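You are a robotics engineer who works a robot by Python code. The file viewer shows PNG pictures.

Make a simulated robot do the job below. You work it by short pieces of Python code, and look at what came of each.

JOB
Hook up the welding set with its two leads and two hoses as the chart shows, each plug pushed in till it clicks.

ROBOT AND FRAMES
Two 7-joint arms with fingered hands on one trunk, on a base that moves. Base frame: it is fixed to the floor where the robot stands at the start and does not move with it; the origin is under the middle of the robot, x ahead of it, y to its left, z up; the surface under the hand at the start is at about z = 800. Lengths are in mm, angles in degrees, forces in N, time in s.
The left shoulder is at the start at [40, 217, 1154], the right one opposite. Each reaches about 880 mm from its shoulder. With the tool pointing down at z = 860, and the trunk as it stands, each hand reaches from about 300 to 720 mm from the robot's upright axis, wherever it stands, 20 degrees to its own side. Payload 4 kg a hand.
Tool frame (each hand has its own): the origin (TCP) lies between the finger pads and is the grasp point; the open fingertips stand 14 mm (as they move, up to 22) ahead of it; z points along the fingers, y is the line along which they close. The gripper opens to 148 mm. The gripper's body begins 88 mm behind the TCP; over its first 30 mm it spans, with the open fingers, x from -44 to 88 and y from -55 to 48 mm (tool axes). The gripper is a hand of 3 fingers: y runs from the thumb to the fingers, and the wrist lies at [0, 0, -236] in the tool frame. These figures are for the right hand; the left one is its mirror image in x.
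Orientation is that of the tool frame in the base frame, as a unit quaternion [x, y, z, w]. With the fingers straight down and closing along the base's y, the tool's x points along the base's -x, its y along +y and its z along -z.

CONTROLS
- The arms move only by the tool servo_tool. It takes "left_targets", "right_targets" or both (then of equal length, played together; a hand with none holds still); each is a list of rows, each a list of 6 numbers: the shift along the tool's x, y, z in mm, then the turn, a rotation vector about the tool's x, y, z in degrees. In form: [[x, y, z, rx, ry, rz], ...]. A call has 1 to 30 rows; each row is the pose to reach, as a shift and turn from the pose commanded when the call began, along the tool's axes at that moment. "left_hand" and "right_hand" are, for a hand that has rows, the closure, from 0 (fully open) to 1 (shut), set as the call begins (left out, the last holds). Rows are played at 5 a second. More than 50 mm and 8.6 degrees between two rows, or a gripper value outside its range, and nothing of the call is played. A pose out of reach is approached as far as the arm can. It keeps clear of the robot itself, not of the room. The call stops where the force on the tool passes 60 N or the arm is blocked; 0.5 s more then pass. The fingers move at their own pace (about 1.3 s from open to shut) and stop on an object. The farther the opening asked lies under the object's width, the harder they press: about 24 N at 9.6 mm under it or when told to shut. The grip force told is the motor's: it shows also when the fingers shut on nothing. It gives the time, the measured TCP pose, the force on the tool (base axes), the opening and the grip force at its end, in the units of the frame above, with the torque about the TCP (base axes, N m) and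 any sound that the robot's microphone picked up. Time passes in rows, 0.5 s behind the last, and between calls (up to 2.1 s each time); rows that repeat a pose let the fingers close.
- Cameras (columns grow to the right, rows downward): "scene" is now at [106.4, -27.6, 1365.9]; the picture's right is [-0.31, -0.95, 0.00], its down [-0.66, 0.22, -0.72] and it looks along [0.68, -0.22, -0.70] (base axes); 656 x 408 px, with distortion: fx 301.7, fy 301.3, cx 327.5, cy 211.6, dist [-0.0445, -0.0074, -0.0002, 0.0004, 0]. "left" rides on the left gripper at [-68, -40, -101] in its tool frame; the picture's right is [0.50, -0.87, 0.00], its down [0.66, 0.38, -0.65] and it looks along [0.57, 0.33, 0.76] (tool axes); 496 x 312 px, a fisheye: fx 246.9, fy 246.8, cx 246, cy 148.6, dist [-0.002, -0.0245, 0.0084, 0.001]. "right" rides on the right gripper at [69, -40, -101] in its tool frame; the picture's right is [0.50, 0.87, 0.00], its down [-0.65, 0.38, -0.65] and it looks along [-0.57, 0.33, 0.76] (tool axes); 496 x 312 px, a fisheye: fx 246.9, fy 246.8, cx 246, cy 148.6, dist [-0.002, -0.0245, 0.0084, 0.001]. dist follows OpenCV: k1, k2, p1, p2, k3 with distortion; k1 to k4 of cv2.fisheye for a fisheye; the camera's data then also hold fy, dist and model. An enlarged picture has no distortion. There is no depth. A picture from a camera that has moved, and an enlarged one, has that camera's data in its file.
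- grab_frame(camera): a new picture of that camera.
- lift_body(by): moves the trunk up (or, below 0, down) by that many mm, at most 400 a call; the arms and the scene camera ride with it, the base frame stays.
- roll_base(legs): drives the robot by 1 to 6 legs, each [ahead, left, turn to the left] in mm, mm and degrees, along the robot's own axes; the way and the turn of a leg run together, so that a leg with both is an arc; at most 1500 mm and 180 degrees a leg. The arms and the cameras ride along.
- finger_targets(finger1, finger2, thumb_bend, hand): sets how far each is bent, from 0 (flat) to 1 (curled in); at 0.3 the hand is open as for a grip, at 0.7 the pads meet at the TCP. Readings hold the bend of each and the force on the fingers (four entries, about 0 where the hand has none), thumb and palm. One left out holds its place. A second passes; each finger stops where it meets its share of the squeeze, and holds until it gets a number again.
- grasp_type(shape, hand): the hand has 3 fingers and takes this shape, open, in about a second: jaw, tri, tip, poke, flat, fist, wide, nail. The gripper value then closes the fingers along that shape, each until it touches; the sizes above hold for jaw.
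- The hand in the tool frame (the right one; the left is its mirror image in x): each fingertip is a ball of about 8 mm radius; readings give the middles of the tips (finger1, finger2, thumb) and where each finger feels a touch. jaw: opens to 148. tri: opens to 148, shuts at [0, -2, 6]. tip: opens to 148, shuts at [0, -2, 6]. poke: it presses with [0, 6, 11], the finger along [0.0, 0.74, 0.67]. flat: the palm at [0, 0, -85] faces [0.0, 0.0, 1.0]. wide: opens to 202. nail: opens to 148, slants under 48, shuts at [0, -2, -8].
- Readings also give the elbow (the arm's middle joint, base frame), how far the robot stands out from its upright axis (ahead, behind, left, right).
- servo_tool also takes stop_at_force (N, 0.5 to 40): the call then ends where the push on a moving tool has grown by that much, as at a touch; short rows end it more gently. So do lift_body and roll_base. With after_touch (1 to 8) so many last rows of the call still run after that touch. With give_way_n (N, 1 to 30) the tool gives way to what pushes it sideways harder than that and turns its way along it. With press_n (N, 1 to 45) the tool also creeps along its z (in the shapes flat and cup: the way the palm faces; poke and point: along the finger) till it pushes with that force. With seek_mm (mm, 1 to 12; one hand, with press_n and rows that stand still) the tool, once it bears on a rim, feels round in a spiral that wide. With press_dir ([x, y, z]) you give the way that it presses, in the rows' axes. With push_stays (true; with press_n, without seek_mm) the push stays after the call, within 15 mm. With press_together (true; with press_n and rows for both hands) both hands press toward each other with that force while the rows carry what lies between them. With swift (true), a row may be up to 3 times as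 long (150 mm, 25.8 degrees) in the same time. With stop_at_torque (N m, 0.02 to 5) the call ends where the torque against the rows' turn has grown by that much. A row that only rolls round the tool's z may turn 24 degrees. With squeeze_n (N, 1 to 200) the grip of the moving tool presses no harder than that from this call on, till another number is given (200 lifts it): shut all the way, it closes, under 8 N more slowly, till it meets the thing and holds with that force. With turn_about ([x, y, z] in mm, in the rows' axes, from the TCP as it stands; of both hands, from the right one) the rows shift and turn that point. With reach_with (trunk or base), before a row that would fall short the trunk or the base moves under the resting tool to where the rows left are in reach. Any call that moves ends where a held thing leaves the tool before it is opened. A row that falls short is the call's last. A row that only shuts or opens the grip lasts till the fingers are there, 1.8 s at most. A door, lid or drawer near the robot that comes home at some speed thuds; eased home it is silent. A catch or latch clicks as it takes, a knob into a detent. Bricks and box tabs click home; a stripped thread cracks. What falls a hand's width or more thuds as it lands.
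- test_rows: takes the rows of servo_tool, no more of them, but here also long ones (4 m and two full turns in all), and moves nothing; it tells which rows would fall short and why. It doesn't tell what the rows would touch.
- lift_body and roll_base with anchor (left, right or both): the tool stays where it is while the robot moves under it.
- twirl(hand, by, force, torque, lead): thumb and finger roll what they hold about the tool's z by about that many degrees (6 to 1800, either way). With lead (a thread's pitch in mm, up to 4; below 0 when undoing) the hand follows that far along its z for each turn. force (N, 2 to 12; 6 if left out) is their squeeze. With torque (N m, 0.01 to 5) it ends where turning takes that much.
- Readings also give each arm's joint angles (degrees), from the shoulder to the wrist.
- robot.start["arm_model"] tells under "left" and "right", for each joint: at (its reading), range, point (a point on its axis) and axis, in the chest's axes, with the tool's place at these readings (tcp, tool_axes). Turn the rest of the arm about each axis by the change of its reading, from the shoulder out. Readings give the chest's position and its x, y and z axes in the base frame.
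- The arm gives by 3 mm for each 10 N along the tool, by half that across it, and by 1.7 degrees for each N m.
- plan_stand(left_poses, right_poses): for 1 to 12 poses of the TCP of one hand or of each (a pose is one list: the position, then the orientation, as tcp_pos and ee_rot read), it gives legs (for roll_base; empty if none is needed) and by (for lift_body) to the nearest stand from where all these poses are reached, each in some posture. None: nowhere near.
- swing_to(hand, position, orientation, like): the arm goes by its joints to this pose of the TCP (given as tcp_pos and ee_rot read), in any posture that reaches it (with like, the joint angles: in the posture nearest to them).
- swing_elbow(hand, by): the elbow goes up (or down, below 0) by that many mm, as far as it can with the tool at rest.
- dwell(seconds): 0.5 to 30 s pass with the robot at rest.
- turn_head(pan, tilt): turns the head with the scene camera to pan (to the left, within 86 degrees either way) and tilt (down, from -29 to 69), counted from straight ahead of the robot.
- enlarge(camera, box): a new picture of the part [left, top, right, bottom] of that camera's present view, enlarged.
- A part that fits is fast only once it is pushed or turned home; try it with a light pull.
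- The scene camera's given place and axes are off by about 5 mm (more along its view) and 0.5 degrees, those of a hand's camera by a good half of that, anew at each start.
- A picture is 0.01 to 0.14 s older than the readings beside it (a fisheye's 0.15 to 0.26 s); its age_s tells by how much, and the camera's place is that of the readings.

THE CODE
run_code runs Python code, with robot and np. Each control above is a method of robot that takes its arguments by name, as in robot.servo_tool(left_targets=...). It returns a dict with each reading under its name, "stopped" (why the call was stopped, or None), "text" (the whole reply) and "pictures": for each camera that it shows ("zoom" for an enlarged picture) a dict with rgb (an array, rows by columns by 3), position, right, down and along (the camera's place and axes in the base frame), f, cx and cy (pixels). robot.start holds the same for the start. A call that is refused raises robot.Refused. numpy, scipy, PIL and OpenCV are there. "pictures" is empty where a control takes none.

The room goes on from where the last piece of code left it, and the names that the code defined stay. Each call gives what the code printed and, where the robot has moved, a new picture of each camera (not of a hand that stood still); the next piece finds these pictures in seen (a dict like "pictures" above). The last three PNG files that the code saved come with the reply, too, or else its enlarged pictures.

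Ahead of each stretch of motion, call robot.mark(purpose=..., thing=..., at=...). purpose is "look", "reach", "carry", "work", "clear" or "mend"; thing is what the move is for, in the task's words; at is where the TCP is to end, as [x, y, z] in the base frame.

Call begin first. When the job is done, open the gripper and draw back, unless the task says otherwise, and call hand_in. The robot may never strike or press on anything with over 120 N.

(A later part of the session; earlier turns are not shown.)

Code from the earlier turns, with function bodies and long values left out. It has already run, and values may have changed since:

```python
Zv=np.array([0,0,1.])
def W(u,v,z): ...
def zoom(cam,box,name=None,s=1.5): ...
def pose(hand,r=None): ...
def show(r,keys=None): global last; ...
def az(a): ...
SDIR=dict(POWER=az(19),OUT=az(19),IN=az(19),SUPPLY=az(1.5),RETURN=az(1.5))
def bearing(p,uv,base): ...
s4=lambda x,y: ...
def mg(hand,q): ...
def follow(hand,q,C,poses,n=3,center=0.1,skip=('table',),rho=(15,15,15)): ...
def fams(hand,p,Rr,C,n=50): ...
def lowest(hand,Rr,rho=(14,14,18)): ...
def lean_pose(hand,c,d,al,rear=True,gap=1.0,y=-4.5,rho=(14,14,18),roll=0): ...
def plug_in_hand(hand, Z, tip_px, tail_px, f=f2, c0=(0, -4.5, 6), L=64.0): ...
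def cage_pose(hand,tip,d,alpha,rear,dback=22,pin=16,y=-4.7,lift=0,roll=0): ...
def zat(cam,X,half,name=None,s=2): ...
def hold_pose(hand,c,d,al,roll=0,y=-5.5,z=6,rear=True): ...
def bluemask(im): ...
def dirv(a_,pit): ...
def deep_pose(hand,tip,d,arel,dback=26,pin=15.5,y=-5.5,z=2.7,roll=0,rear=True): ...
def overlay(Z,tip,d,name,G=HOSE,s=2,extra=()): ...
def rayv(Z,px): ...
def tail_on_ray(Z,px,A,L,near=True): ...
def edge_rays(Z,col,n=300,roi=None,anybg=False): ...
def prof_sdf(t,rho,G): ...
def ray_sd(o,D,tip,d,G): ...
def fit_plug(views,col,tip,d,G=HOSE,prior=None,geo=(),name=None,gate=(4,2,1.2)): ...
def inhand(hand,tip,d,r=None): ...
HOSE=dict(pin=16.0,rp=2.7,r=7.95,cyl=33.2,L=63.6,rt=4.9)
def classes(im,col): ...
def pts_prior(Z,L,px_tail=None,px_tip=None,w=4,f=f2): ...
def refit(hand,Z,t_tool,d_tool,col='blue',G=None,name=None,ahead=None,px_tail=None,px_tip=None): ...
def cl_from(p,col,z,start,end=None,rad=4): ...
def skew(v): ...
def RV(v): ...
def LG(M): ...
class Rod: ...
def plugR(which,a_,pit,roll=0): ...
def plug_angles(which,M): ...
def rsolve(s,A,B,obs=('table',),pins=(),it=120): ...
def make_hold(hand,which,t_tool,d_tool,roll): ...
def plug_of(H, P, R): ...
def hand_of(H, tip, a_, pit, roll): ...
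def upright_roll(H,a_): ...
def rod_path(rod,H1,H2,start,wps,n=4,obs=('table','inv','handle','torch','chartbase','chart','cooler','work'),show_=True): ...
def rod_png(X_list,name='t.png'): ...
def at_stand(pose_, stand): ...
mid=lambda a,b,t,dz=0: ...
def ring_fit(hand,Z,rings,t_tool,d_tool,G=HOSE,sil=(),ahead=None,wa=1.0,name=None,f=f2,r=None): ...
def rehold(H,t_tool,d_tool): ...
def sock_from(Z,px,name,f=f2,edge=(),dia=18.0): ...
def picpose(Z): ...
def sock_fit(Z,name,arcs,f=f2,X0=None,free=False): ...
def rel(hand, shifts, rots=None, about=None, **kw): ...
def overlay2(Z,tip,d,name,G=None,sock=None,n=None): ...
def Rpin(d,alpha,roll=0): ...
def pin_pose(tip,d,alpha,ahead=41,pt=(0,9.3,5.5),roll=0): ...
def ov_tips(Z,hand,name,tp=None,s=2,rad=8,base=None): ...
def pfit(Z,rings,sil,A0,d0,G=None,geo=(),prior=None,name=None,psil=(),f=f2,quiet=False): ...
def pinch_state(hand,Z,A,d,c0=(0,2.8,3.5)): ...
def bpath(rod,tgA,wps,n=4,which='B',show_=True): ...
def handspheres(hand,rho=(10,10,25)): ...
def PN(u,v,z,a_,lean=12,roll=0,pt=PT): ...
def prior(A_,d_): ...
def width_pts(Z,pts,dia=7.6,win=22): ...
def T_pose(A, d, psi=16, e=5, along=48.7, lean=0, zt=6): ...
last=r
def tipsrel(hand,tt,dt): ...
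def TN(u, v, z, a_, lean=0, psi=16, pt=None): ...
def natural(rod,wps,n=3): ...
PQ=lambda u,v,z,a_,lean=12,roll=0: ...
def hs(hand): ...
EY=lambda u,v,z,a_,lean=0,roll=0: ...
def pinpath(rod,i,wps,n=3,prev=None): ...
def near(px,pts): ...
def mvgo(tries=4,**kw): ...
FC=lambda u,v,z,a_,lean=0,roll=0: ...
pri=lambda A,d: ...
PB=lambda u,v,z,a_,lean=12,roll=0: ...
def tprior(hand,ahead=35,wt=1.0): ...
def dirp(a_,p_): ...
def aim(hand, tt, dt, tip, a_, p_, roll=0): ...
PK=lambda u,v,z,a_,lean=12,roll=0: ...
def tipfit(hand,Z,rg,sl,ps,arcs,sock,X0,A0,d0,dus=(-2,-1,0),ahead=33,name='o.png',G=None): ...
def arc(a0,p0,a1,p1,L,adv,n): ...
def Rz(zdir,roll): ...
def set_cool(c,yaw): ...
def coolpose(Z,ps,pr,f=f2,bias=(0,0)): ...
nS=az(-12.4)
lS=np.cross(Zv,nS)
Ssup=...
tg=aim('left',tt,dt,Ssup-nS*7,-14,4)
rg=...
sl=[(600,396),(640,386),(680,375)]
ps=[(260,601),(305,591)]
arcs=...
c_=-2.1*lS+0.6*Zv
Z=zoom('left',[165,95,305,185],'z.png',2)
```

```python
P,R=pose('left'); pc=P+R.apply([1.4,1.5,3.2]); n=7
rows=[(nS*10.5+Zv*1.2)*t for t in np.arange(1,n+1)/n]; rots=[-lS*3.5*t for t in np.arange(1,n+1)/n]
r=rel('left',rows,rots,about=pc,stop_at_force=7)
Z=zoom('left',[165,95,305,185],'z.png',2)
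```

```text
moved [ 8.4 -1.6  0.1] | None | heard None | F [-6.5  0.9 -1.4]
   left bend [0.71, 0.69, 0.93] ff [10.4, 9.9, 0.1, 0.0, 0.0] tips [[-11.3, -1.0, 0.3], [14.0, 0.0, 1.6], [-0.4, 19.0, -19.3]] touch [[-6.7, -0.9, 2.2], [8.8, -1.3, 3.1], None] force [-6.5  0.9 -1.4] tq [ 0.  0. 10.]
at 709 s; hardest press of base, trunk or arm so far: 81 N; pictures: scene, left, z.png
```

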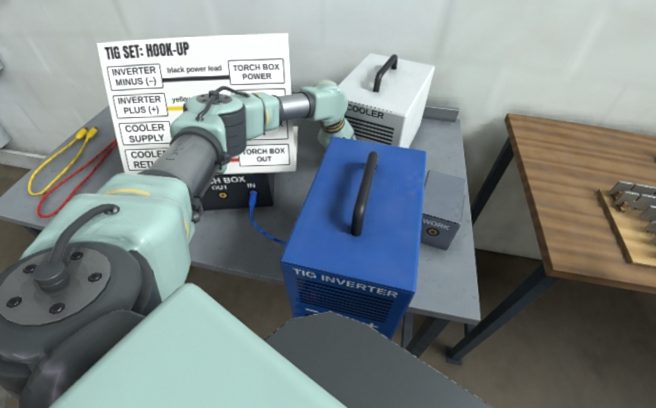

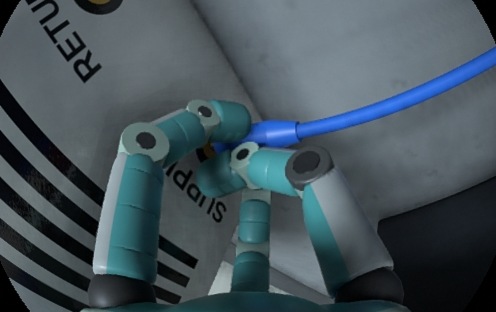

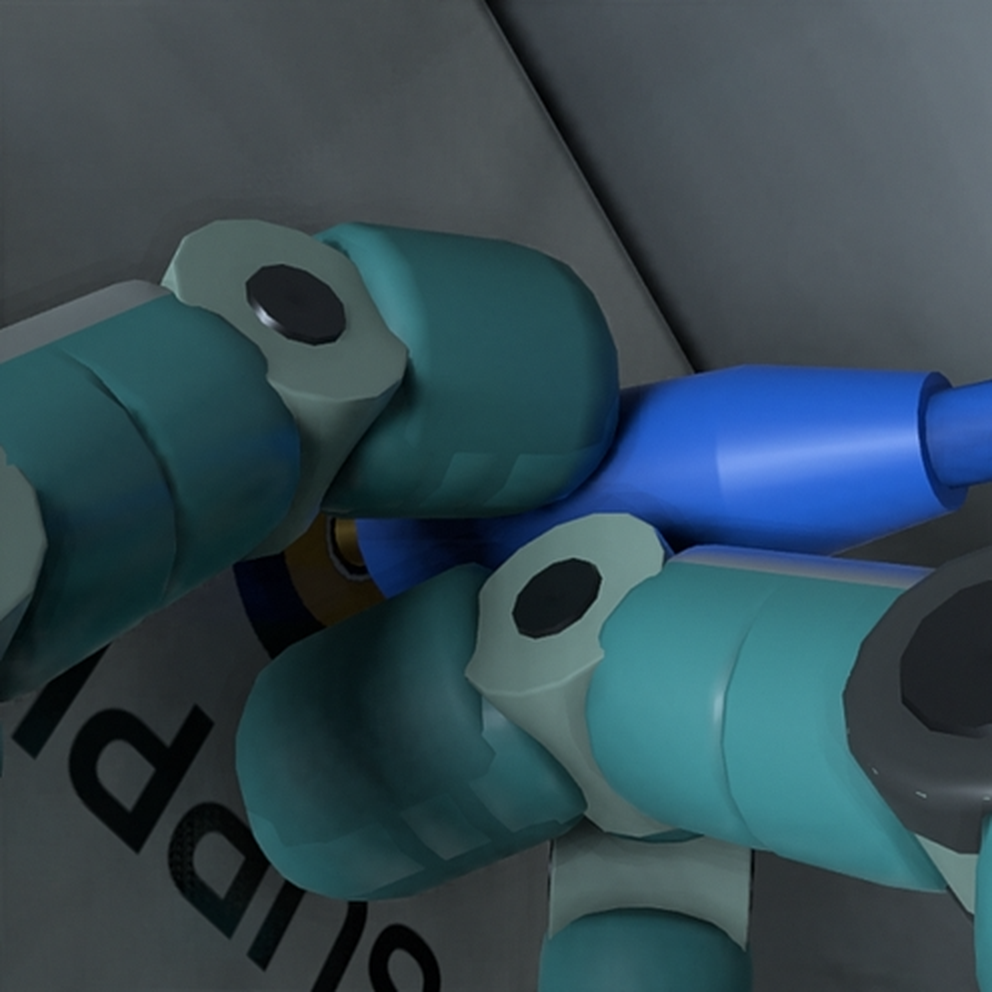

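```python
rg={'face':[(357,525),(364,560),(378,590)],'tail':[(919,385),(918,430),(930,480),(948,510)]}; sl=[(640,386),(690,375),(725,367)]
A,d,g=pfit(Z,rg,sl,W(739,-284,861),az(-12),prior=tprior('left',33)); st=pinch_state('left',Z,A,d,c0=np.mean(last['left_touch'][:2],0)); print('depth',(A-Ssup)@nS)
r=robot.finger_targets(finger1=0.635,finger2=0.635,hand='left'); show(r); hs('left')
Z=zoom('left',[165,95,305,185],'z.png',2)
```

```text
pfit rms 0.07 tip [ 737.3 -284.5  862.8] az -11.5 pitch 4.1 {}
  in hand: tip [ 0.9 31.1 13.4] a_rel 18.8 yaw -2.8 ahead 33.9 pivot [ 2.6 -1.   2.5]
depth 8.482565024413262
t 710.1 stopped: None | base [ -89. -430.] -21.4 | L [ 703.9 -280.2  862.5] F [-0.2  0.4  0. ] | R [  443.1 -1029.6  1008.6] F [-0.1 -0.6 -0.2]
   left bend [0.63, 0.63, 0.88] ff [0.2, 0.0, 0.0, 0.0, 0.0] tips [[-19.5, 9.7, 6.6], [18.5, 9.8, 5.5], [0.6, 19.3, -19.6]] touch None force [-0.2  0.4  0. ] tq [ 0.  0. 20.]
at 710 s; hardest press of base, trunk or arm so far: 81 N; pictures: scene, z.png
```

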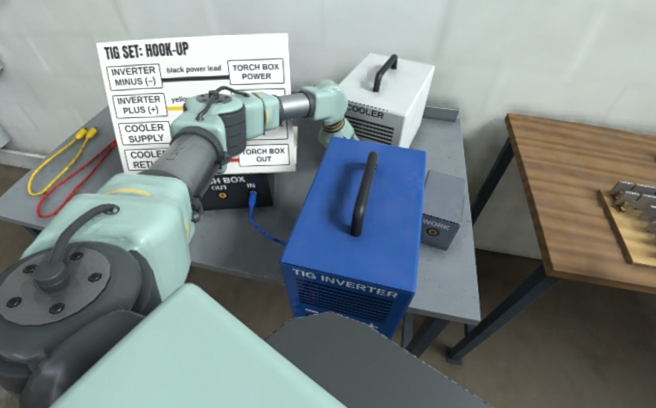

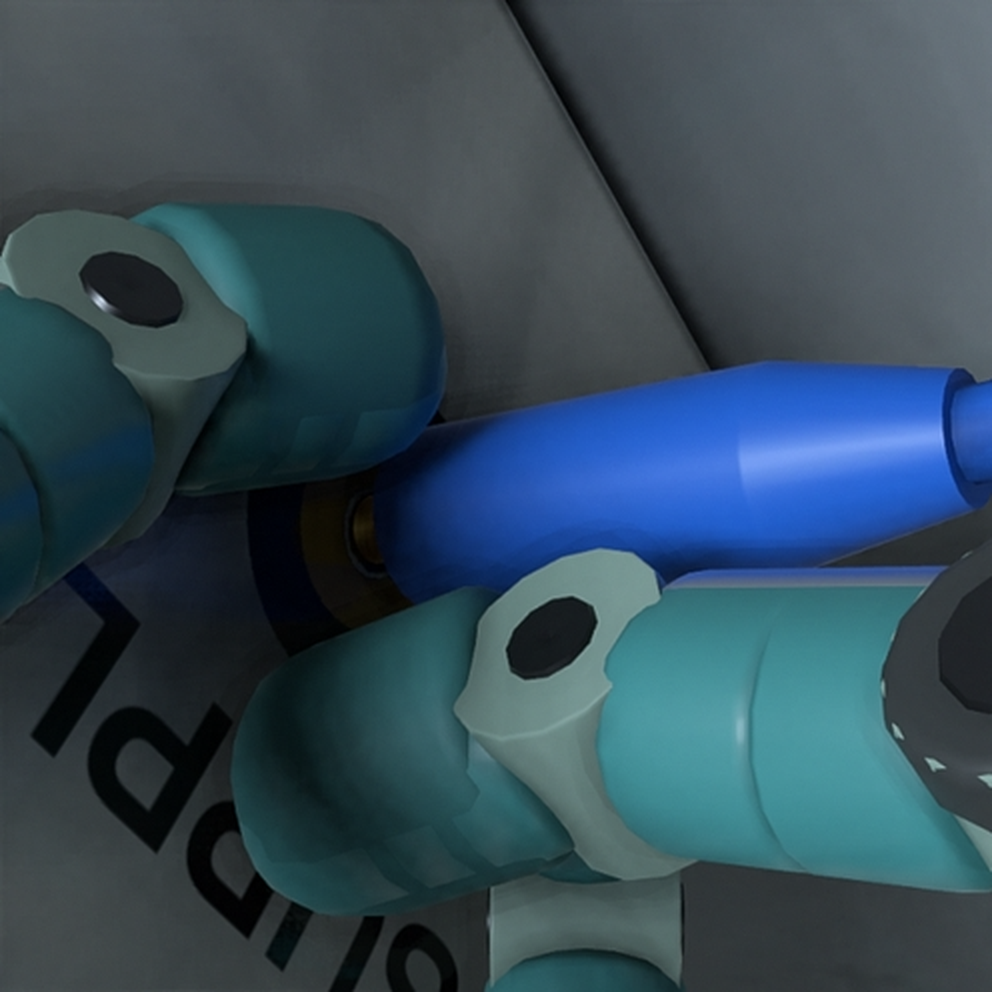

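```python
rg={'face':[(376,480),(375,520),(388,570),(408,600)],'tail':[(945,385),(942,430),(955,480),(970,505)]}; sl=[(480,416),(600,395),(740,365)]
A,d,g=pfit(Z,rg,sl,W(739,-284,861),az(-12)); st=pinch_state('left',Z,A,d,c0=(0.5,2,3)); print('depth',(A-Ssup)@nS)
P,R=pose('left'); neck=A-d*57; sh=neck-(P+R.apply([1.0,2,3.2])); print('shift (in,left,up)',sh@nS,sh@lS,sh[2])
r=rel('left',[sh*t for t in (.2,.5,.8,1,1)])
r=robot.finger_targets(finger1=0.85,finger2=0.85,hand='left'); show(r); hs('left')
Z=zoom('left',[155,85,305,195],'z.png',2)
```

```text
pfit rms 0.06 tip [ 737.2 -284.6  861.6] az -11.5 pitch 3.7 {}
  in hand: tip [ 1.  29.3 13.1] a_rel 19.3 yaw -2.9 ahead 29.0 pivot [2.4 1.9 3.6]
depth 8.354317223523573
shift (in,left,up) -26.48126146575541 0.6711618108727283 -2.399889059370821
moved [-25.8   5.8  -3.2] | None | heard None | F [-0.3  0.3 -0.5]
   left bend [0.63, 0.63, 0.9] ff [0.0, 0.0, 0.1, 0.0, 0.1] tips [[-17.6, 10.6, 5.5], [17.7, 10.3, 6.1], [-0.3, 18.4, -17.6]] touch None force [-0.3  0.3 -0.5] tq [ 0.  0. 20.]
t 712.4 stopped: None | base [ -89. -430.] -21.4 | L [ 679.6 -275.2  861.4] F [ 3.7 -0.3 -0.4] | R [  445.5 -1028.9  1007.3] F [ 0.1 -0.3 -0.2]
   left bend [0.68, 0.69, 0.92] ff [8.9, 9.2, 0.0, 0.0, 0.1] tips [[-13.6, 4.6, 3.7], [12.0, 4.5, 2.3], [0.5, 17.2, -17.8]] touch [[-7.9, 5.3, 3.9], [6.8, 4.8, 4.8], None] force [ 3.7 -0.3 -0.4] tq [-22.1   3.5  10. ]
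at 712 s; hardest press of base, trunk or arm so far: 81 N; pictures: scene, left, z.png
```

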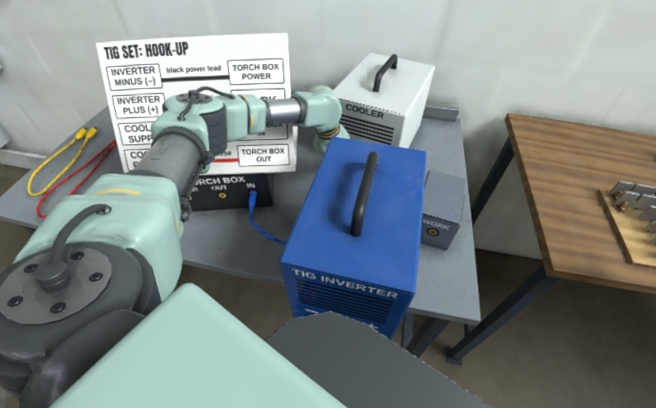

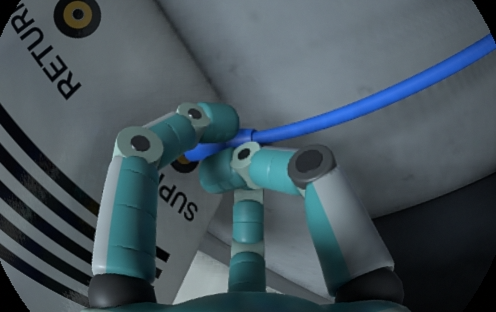

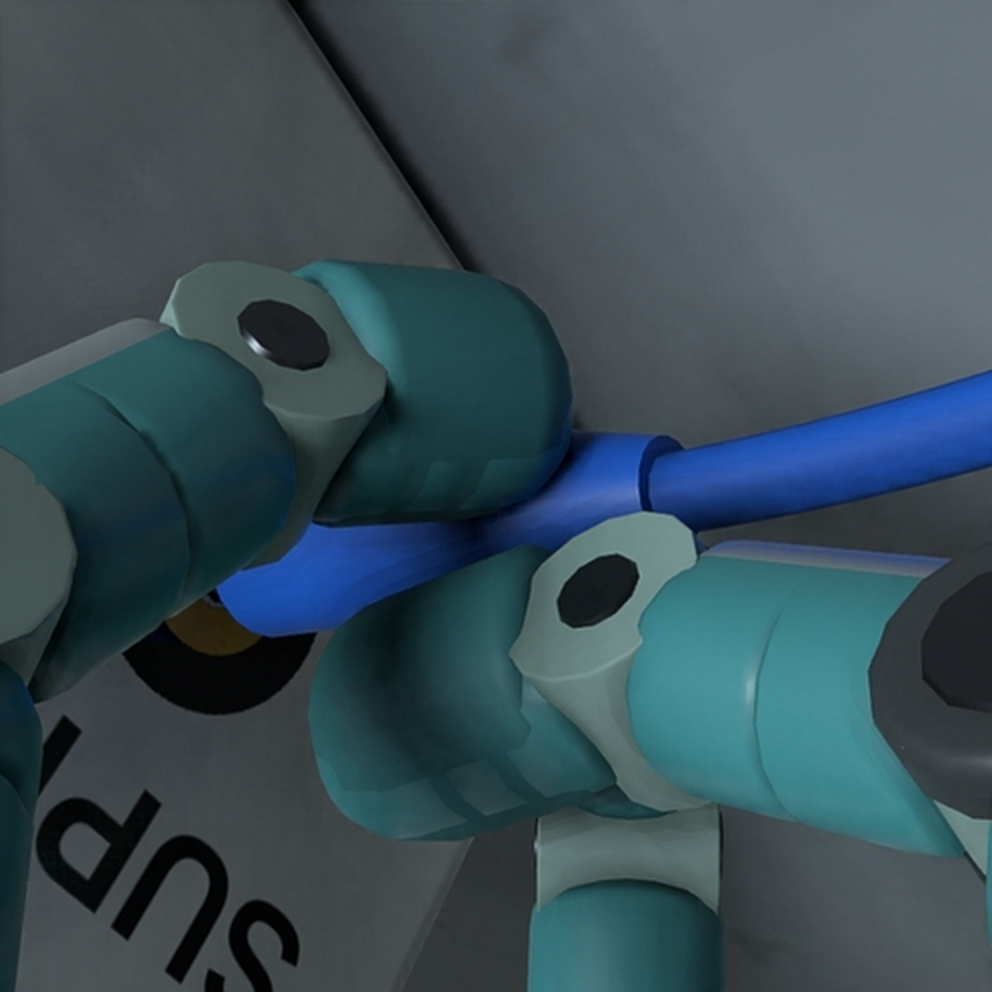

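```python
rows=[nS*s+Zv*0.04*s for s in np.arange(3,27.1,3)]
r=rel('left',rows,stop_at_force=30); print(r['text'][:300])
Z=zoom('left',[155,85,305,195],'z.png',2)
```

```text
moved [19.7 -1.4  0.9] | None | heard None | F [-14.9   3.    1.5]
   left bend [0.72, 0.72, 0.89] ff [13.1, 12.4, 0.0, 0.0, 0.0] tips [[-12.1, -5.7, -1.4], [12.4, -6.3, -1.1], [0.3, 18.7, -23.5]] touch [[-8.2, -6.2, 0.0], [7.1, -7.2, 0.3], None] force [-14.9   3.    1.5] tq [-14.5  79.3 -10. ]
time_s: 714.9
left_tcp_pos: [583.8, -474.1, 862.3]
left_ee_rot: [0.832, 0.519, 0.102, 0.168]
left_contact_force: [-13.3, 7.3, 1.5]
left_torque: [0.01, 0.08, -0.01]
left_grip_width: 20.8
left_grip_force: 12.9
left_shape: fingers
left_bend: [0.72, 0.72, 0.89]
left_finger forces: [13.1, 12.4, 0.0, 0.0,
at 715 s; hardest press of base, trunk or arm so far: 81 N; pictures: scene, left, z.png
```

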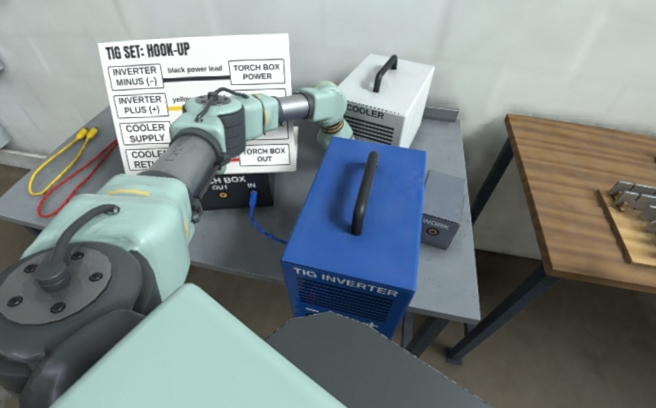

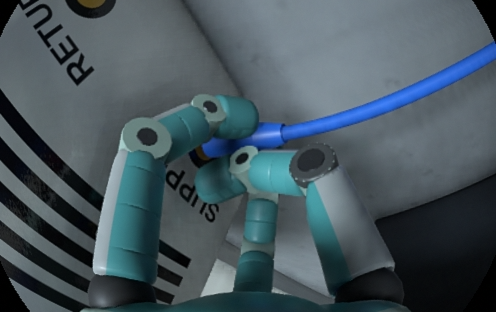

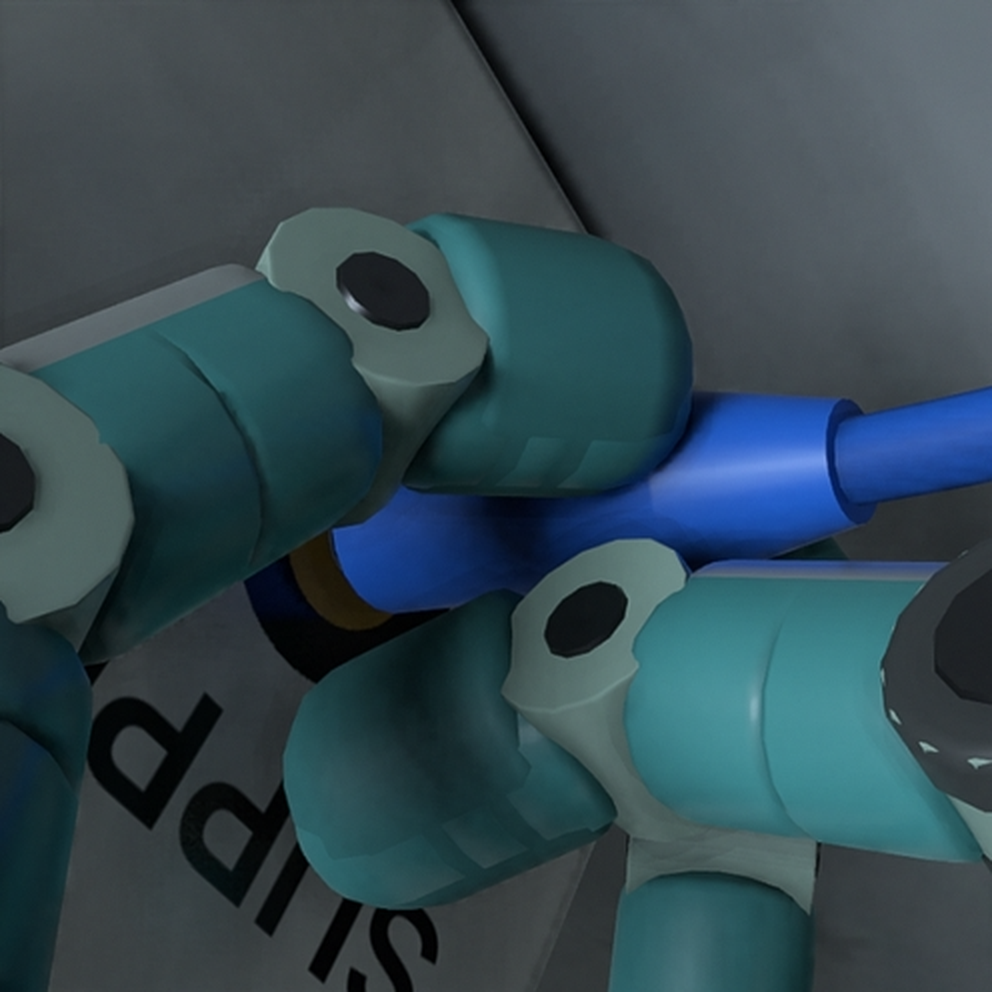

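```python
def depth_fit(Z,rg,sl,arcs,sock,X0,G=None):
    # plug on the socket's axis; unknown: socket centre (3), depth, two tilts
    n_=SDIR[sock]; l_=np.cross(Zv,n_); Ss=sock_fit(Z,sock,arcs,X0=X0)
    pin=(G or HOSE)['pin']
    A,d,g=pfit(Z,rg,sl,Ss+n_*pin*.8,n_,G=G,prior=lambda A,d:[3*((A-d*((A-Ss)@n_)/(d@n_)-Ss)@e) for e in (l_,Zv)],name='o.png')
    print('depth %.1f of %.1f'%((A-Ss)@n_,pin)); return A,d
rg={'face':[(332,535),(343,570),(365,600),(388,613)],'tail':[(828,420),(828,470),(845,512)]}; sl=[(410,611),(440,609)]
arcs={30.2:[(246,580),(262,625),(290,663),(310,677)],18:[(288,555),(300,592),(325,620),(355,631),(380,625)]}
depth_fit(Z,rg,sl,arcs,'SUPPLY',Ssup-nS*1.5)
rows=[nS*s for s in (2,4,6,8,8)]
r=rel('left',rows,stop_at_force=20); print([l for l in r['text'].split('\n') if 'hear' in l or 'sound' in l or 'click' in l])
Z=zoom('left',[155,85,305,195],'z.png',2)
```

```text
socket [ 727.  -285.1  863.8] rms 0.30
pfit rms 0.08 tip [ 737.4 -286.9  863.9] az -9.5 pitch 0.3 {}
depth 10.5 of 15.3
moved [ 8.1 -2.6  0.1] | None | heard None | F [-15.1   3.3   2.3]
   left bend [0.72, 0.72, 0.88] ff [13.5, 12.9, 0.0, 0.0, 0.0] tips [[-11.8, -6.1, -1.7], [12.7, -6.1, -0.4], [0.3, 18.7, -23.5]] touch [[-7.0, -5.9, -1.3], [8.2, -6.7, -0.6], None] force [-15.1   3.3   2.3] tq [ -2.5  41.2 -40. ]
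[]
at 716 s; hardest press of base, trunk or arm so far: 81 N; pictures: scene, left, o.png, z.png
```

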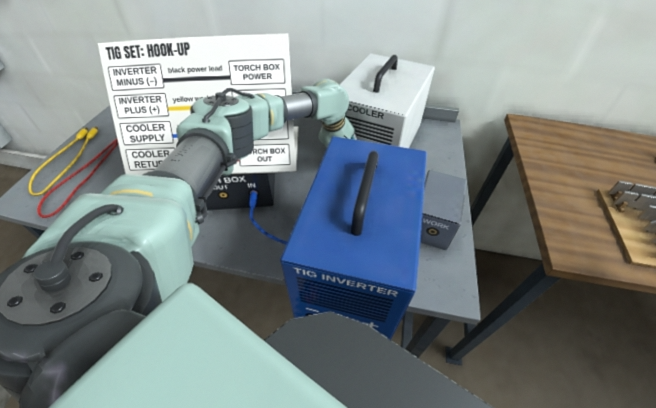

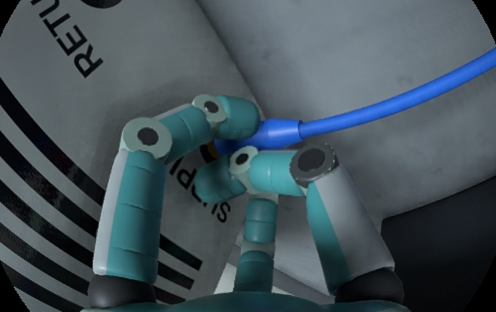

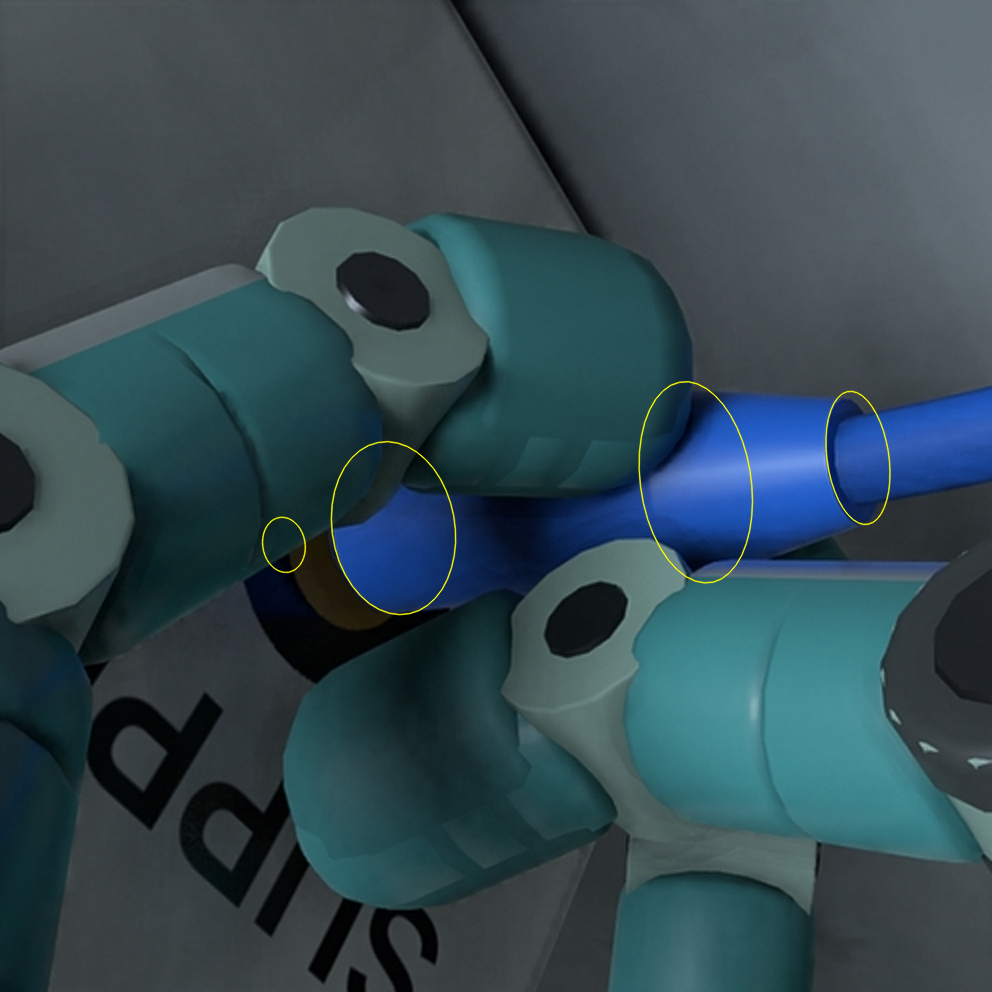

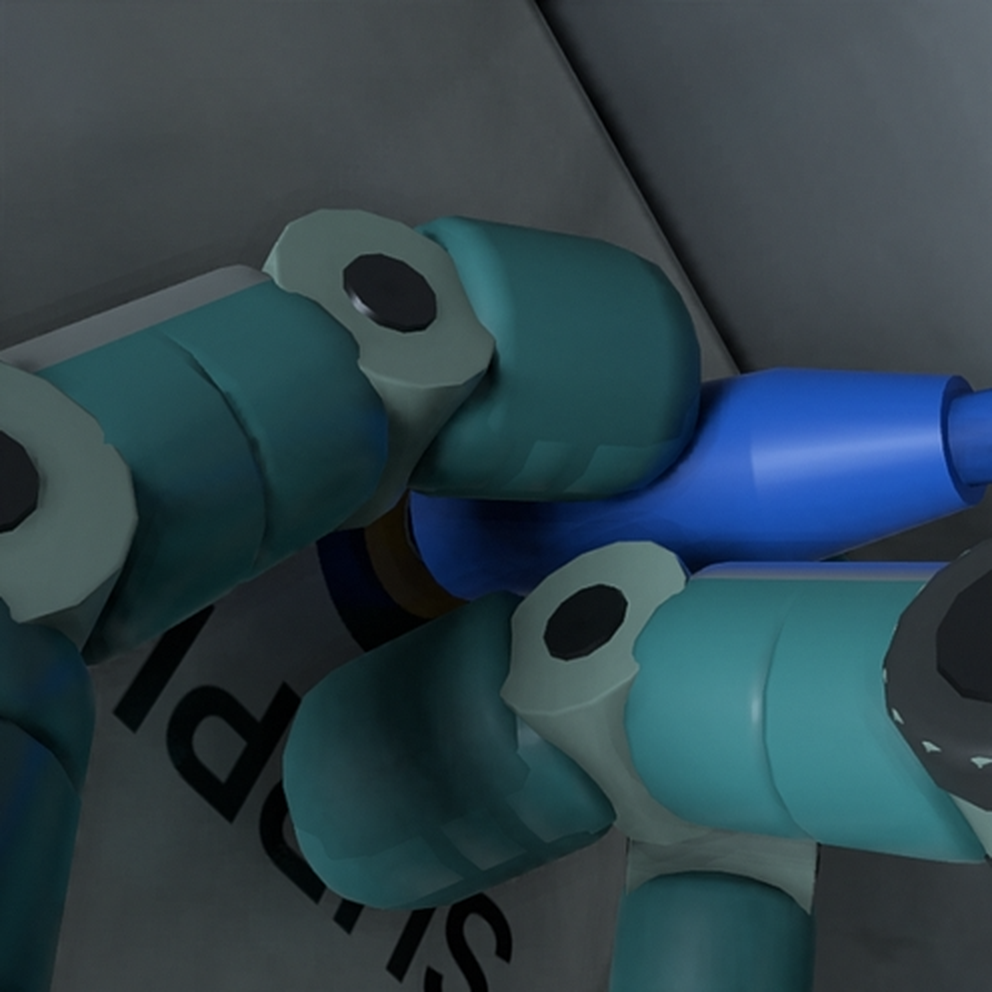

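```python
r=robot.finger_targets(finger1=0.635,finger2=0.635,hand='left'); show(r); hs('left')
Z=zoom('left',[165,95,315,185],'z.png',2)
```

```text
t 717.5 stopped: None | base [ -89. -430.] -21.3 | L [ 712.2 -278.2  861.3] F [-7.4  3.9  0.9] | R [  442.8 -1028.5  1008.7] F [-0.1 -0.3 -0.6]
   left bend [0.61, 0.64, 0.9] ff [4.4, 0.0, 0.0, 0.0, 4.1] tips [[-28.6, 2.1, 1.8], [25.5, 0.6, 0.1], [-0.5, 20.2, -26.1]] touch [[-42.6, 19.5, -8.3], None, [-5.2, 26.6, -19.6]] force [-7.4  3.9  0.9] tq [  31.  -231.4 -170. ]
at 717 s; hardest press of base, trunk or arm so far: 81 N; pictures: scene, left, z.png
```

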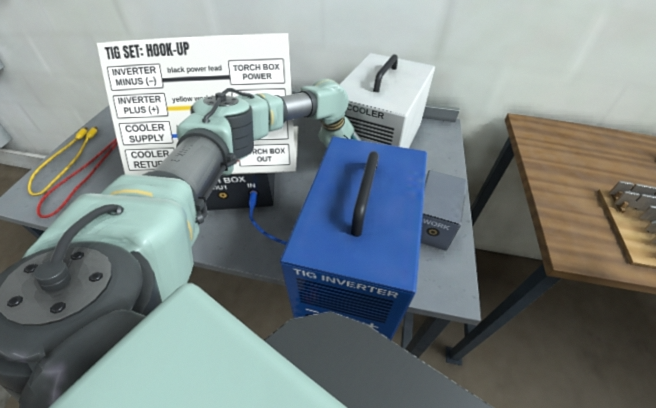

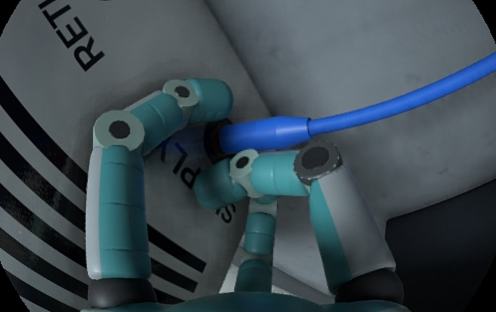

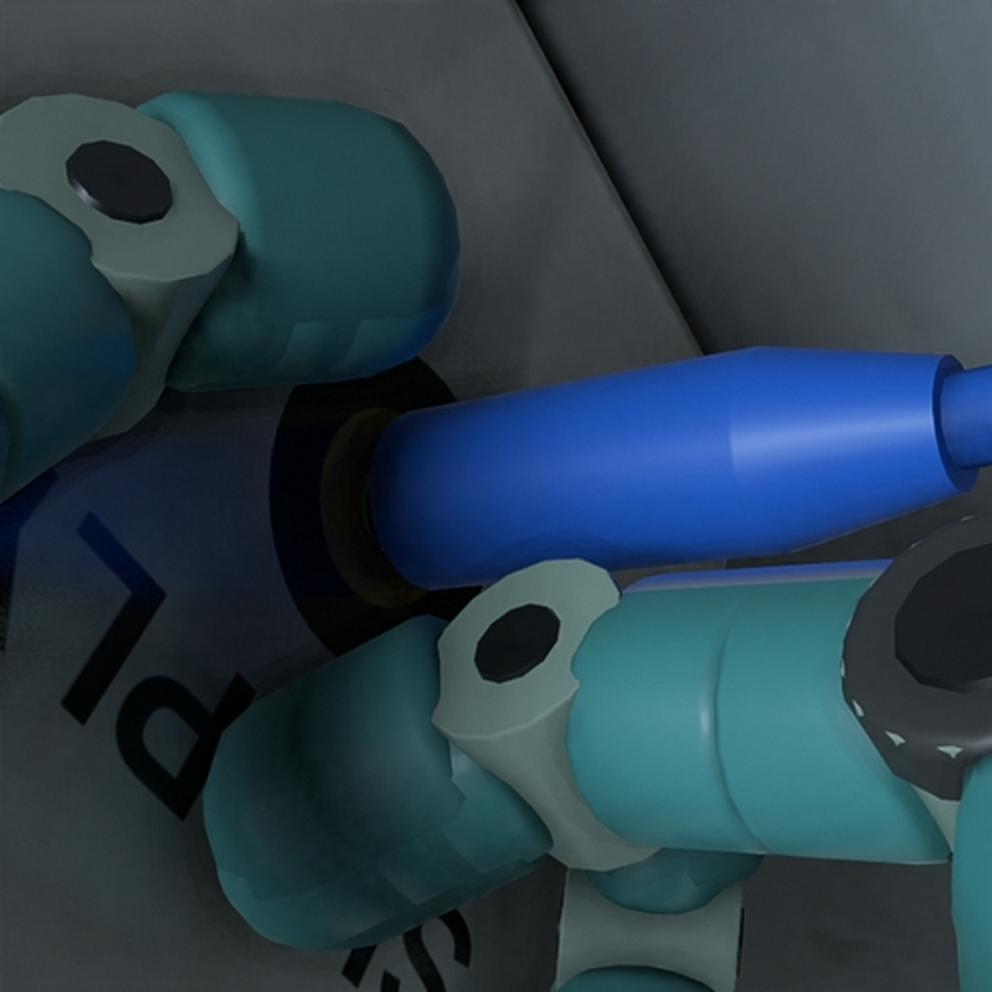

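```python
rg={'face':[(392,422),(372,455),(369,500),(380,545),(400,575),(420,588)],'tail':[(938,365),(933,410),(945,462),(962,490)]}; sl=[(480,398),(600,375),(730,350),(460,587)]
arcs={30.2:[(300,387),(278,430),(269,490),(280,570),(310,628),(332,653),(420,360),(452,393)],18:[(380,408),(345,425),(322,480),(328,545),(360,597),(390,608)]}
A,d=depth_fit(Z,rg,sl,arcs,'SUPPLY',Ssup-nS*1.0)
P,R=pose('left'); neck=A-d*62; sh=neck-(P+R.apply([0.5,3,3.2])); print('shift (in,left,up)',sh@nS,sh@lS,sh[2])
r=rel('left',[sh*t-nS*2*t for t in (.15,.4,.7,.9,1,1)],squeeze_n=70)
r=robot.finger_targets(finger1=0.9,finger2=0.9,hand='left'); show(r); hs('left')
Z=zoom('left',[155,85,305,195],'z.png',2)
```

```text
socket [ 728.3 -283.   862.9] rms 0.27
pfit rms 0.15 tip [ 739.  -285.1  863.3] az -10.7 pitch 2.2 {}
depth 10.9 of 15.3
shift (in,left,up) -38.25534136667249 -3.559363030220195 1.3487663172739985
moved [-2.5 -1.5  0. ] | stopped in row 3 (left hand): the held thing left the tool; the commanded pose is now the measured one | heard None | F [ 0.1 -0.2  0.4]
   left bend [0.63, 0.64, 0.92] ff [0.1, 0.0, 0.0, 0.0, 1.6] tips [[-24.9, 3.1, 0.9], [25.6, 1.7, 0.9], [0.4, 17.1, -16.4]] touch [None, None, [1.0, -8.3, -9.3]] force [ 0.1 -0.2  0.4] tq [31.6 -0.5  0. ]
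t 719.6 stopped: None | base [ -89. -430.] -21.4 | L [ 710.1 -278.   861.9] F [1.7 1.7 2.4] | R [  443.5 -1028.9  1008.4] F [0.1 1.3 0.2]
   left bend [0.69, 0.7, 0.89] ff [8.9, 9.0, 0.0, 0.1, 0.0] tips [[-13.7, 4.7, 0.1], [11.7, 6.4, -0.1], [-0.5, 15.9, -22.9]] touch [[-8.7, 3.8, 3.2], [5.9, 6.5, 4.1], None] force [1.7 1.7 2.4] tq [-45.2 -56.2 -60. ]
at 720 s; hardest press of base, trunk or arm so far: 81 N; pictures: scene, left, o.png, z.png
```

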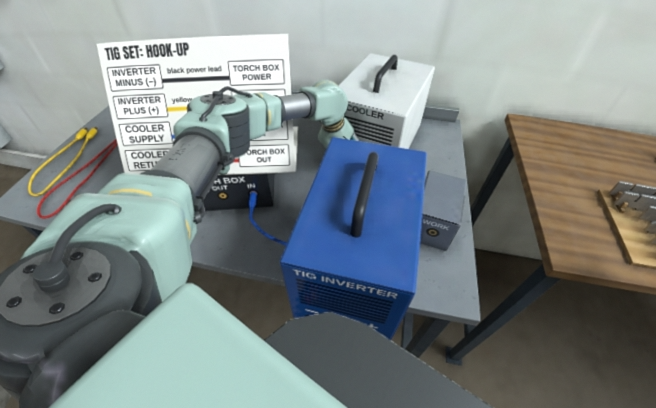

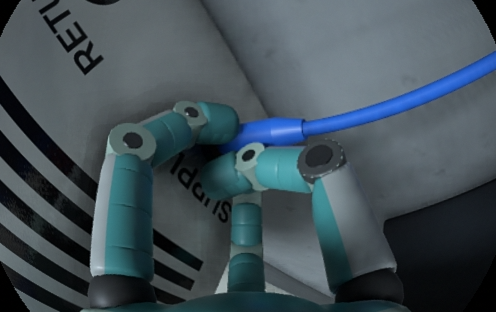

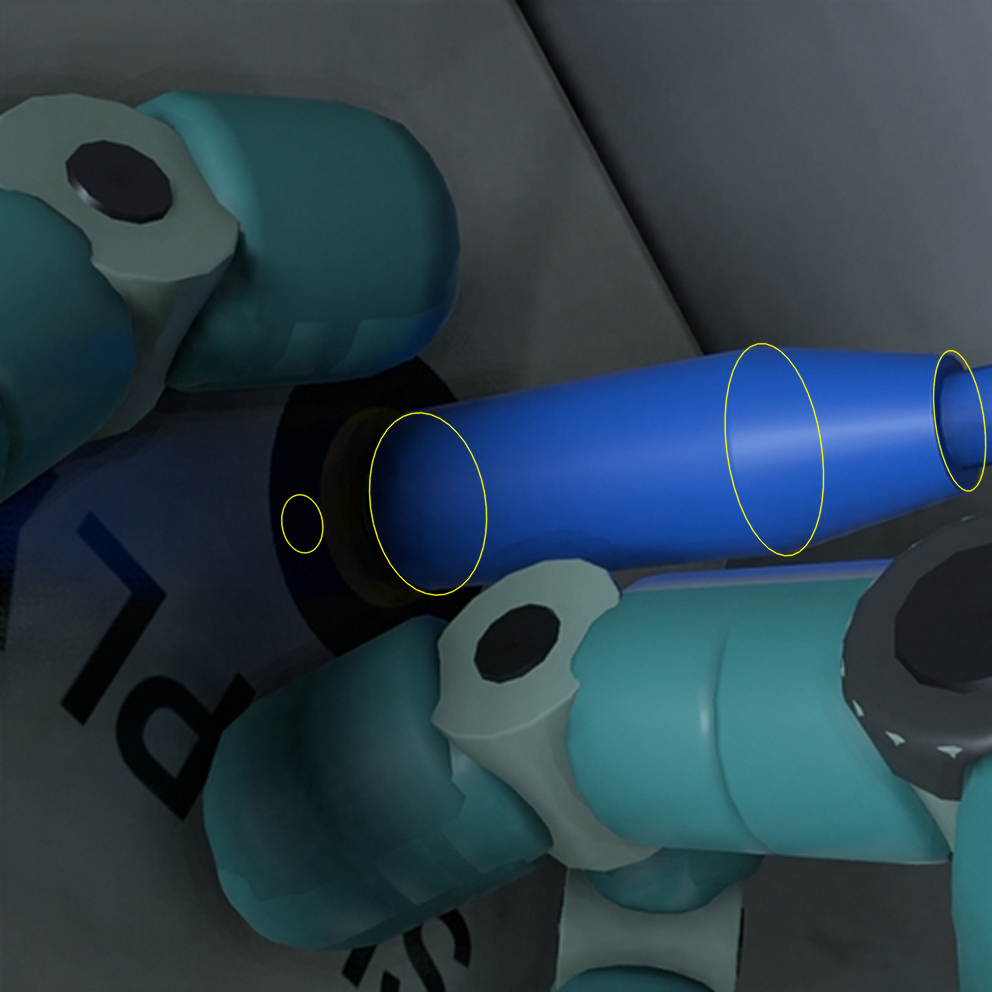

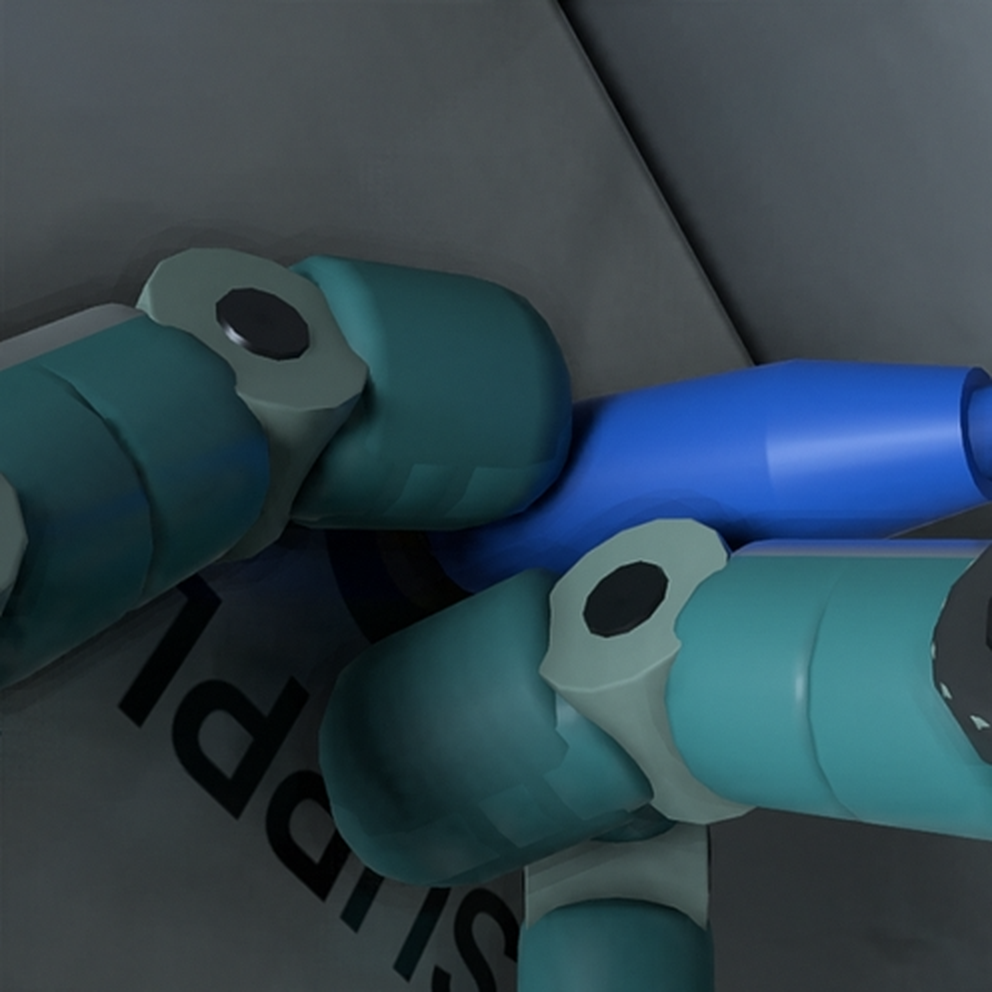

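```python
def relgo(hand,sh,n=5,tries=3,**kw):
    P0=pose(hand)[0]; rem=np.array(sh,float)
    for k in range(tries):
        r=rel(hand,[rem*t for t in np.r_[np.sin(np.linspace(0,np.pi/2,n+1)[1:])**1.5,1]],**kw)
        if not r['stopped'] or 'left the tool' not in r['stopped']: break
        rem=P0+sh-pose(hand)[0]
    return r
r=robot.finger_targets(finger1=0.635,finger2=0.635,hand='left'); show(r)
P,R=pose('left'); sh=neck-(P+R.apply([0.5,3,3.2])); print('shift (in,left,up)',sh@nS,sh@lS,sh[2])
r=relgo('left',sh,squeeze_n=36)
Z=zoom('left',[145,75,305,205],'z.png',2)
```

```text
t 721.0 stopped: None | base [ -89. -430.] -21.3 | L [ 705.5 -273.5  858.5] F [-6.8  5.3  0.6] | R [  444.3 -1028.4  1008.5] F [-0.2 -0.3  0.4]
shift (in,left,up) -30.680857517194532 -6.69133585169683 4.152698426949883
moved [-27.   -4.9   8.6] | None | heard None | F [-0.   0.8  1.1]
   left bend [0.63, 0.63, 0.93] ff [0.0, 1.5, 0.1, 0.1, 0.1] tips [[-18.6, 10.1, 5.5], [18.3, 10.0, 7.0], [-0.5, 15.9, -22.9]] touch [None, [12.2, 9.1, 10.1], None] force [-0.   0.8  1.1] tq [  6.  -19.1  20. ]
at 723 s; hardest press of base, trunk or arm so far: 81 N; pictures: scene, left, z.png
```

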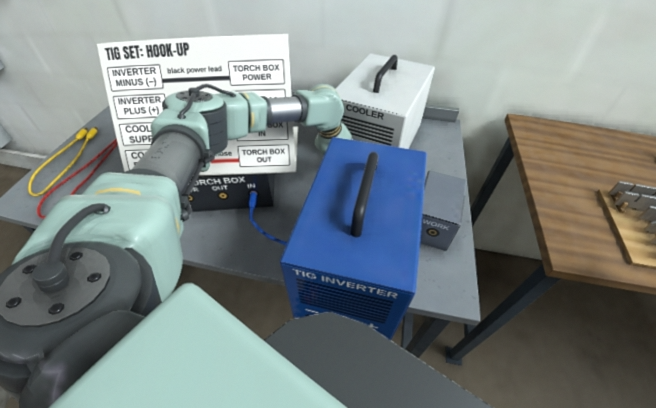

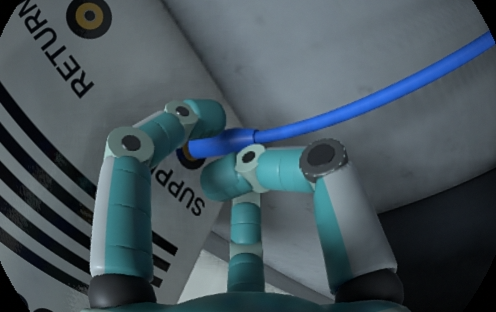

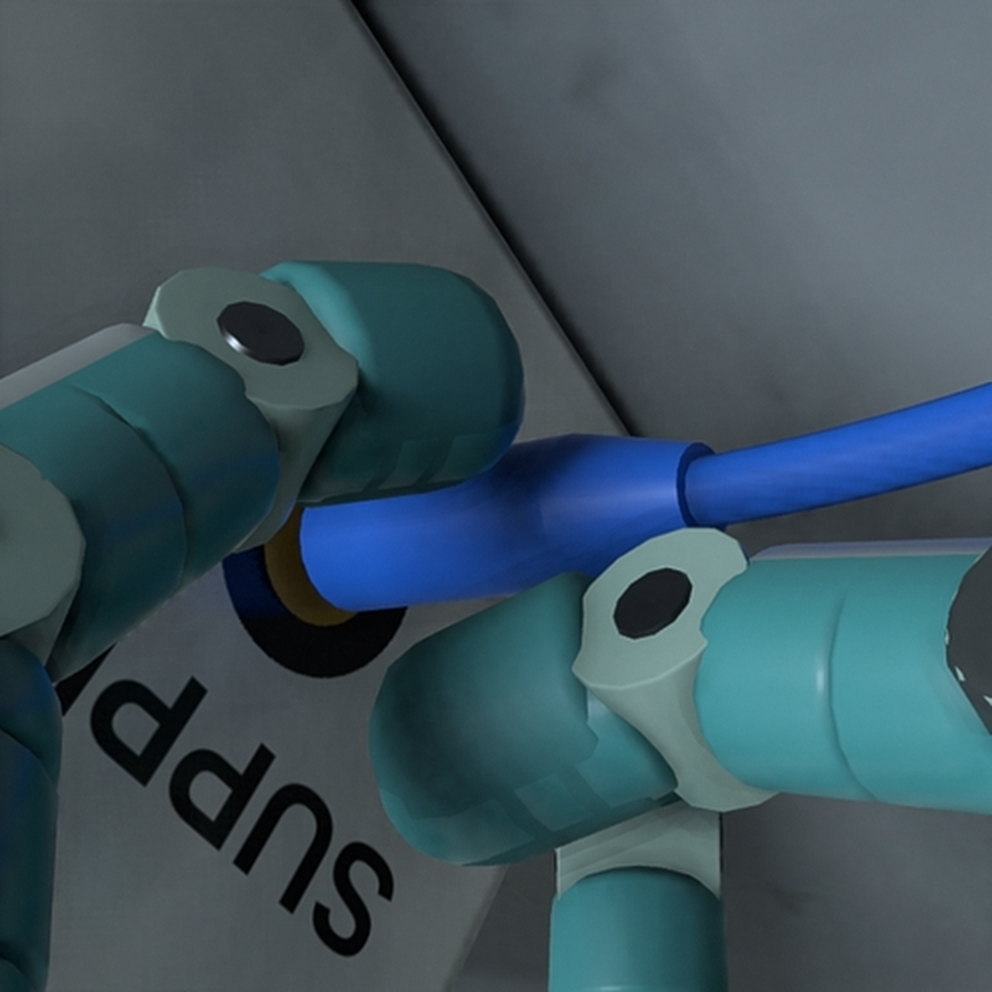

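```python
rg={'face':[(302,515),(300,550),(312,585),(335,608)],'tail':[(682,460),(677,490),(686,522)]}; sl=[(360,611),(440,603),(510,594),(530,440),(560,435)]
arcs={30.2:[(223,565),(232,610),(262,652),(325,678),(375,660),(407,610)],18:[(264,550),(272,590),(300,620),(325,626),(350,618)]}
A,d=depth_fit(Z,rg,sl,arcs,'SUPPLY',Ssup-nS*1.0)
st=pinch_state('left',Z,A,d,c0=(0.5,3,3.2))
P,R=pose('left'); neck=A-d*62; sh=neck-(P+R.apply([0.5,3,3.2])); print('shift (in,left,up)',sh@nS,sh@lS,sh[2])
```

```text
socket [ 728.  -282.9  863.3] rms 0.20
pfit rms 0.15 tip [ 738.7 -285.   863.7] az -11.0 pitch 2.0 {}
depth 10.8 of 15.3
  in hand: tip [ 2.2 52.9 25.5] a_rel 21.1 yaw -2.2 ahead 54.5 pivot [4.3 2.1 5.9]
shift (in,left,up) -5.789862299969704 4.263151226504526 -3.8311936909217366
at 723 s; hardest press of base, trunk or arm so far: 81 N; pictures: o.png
```

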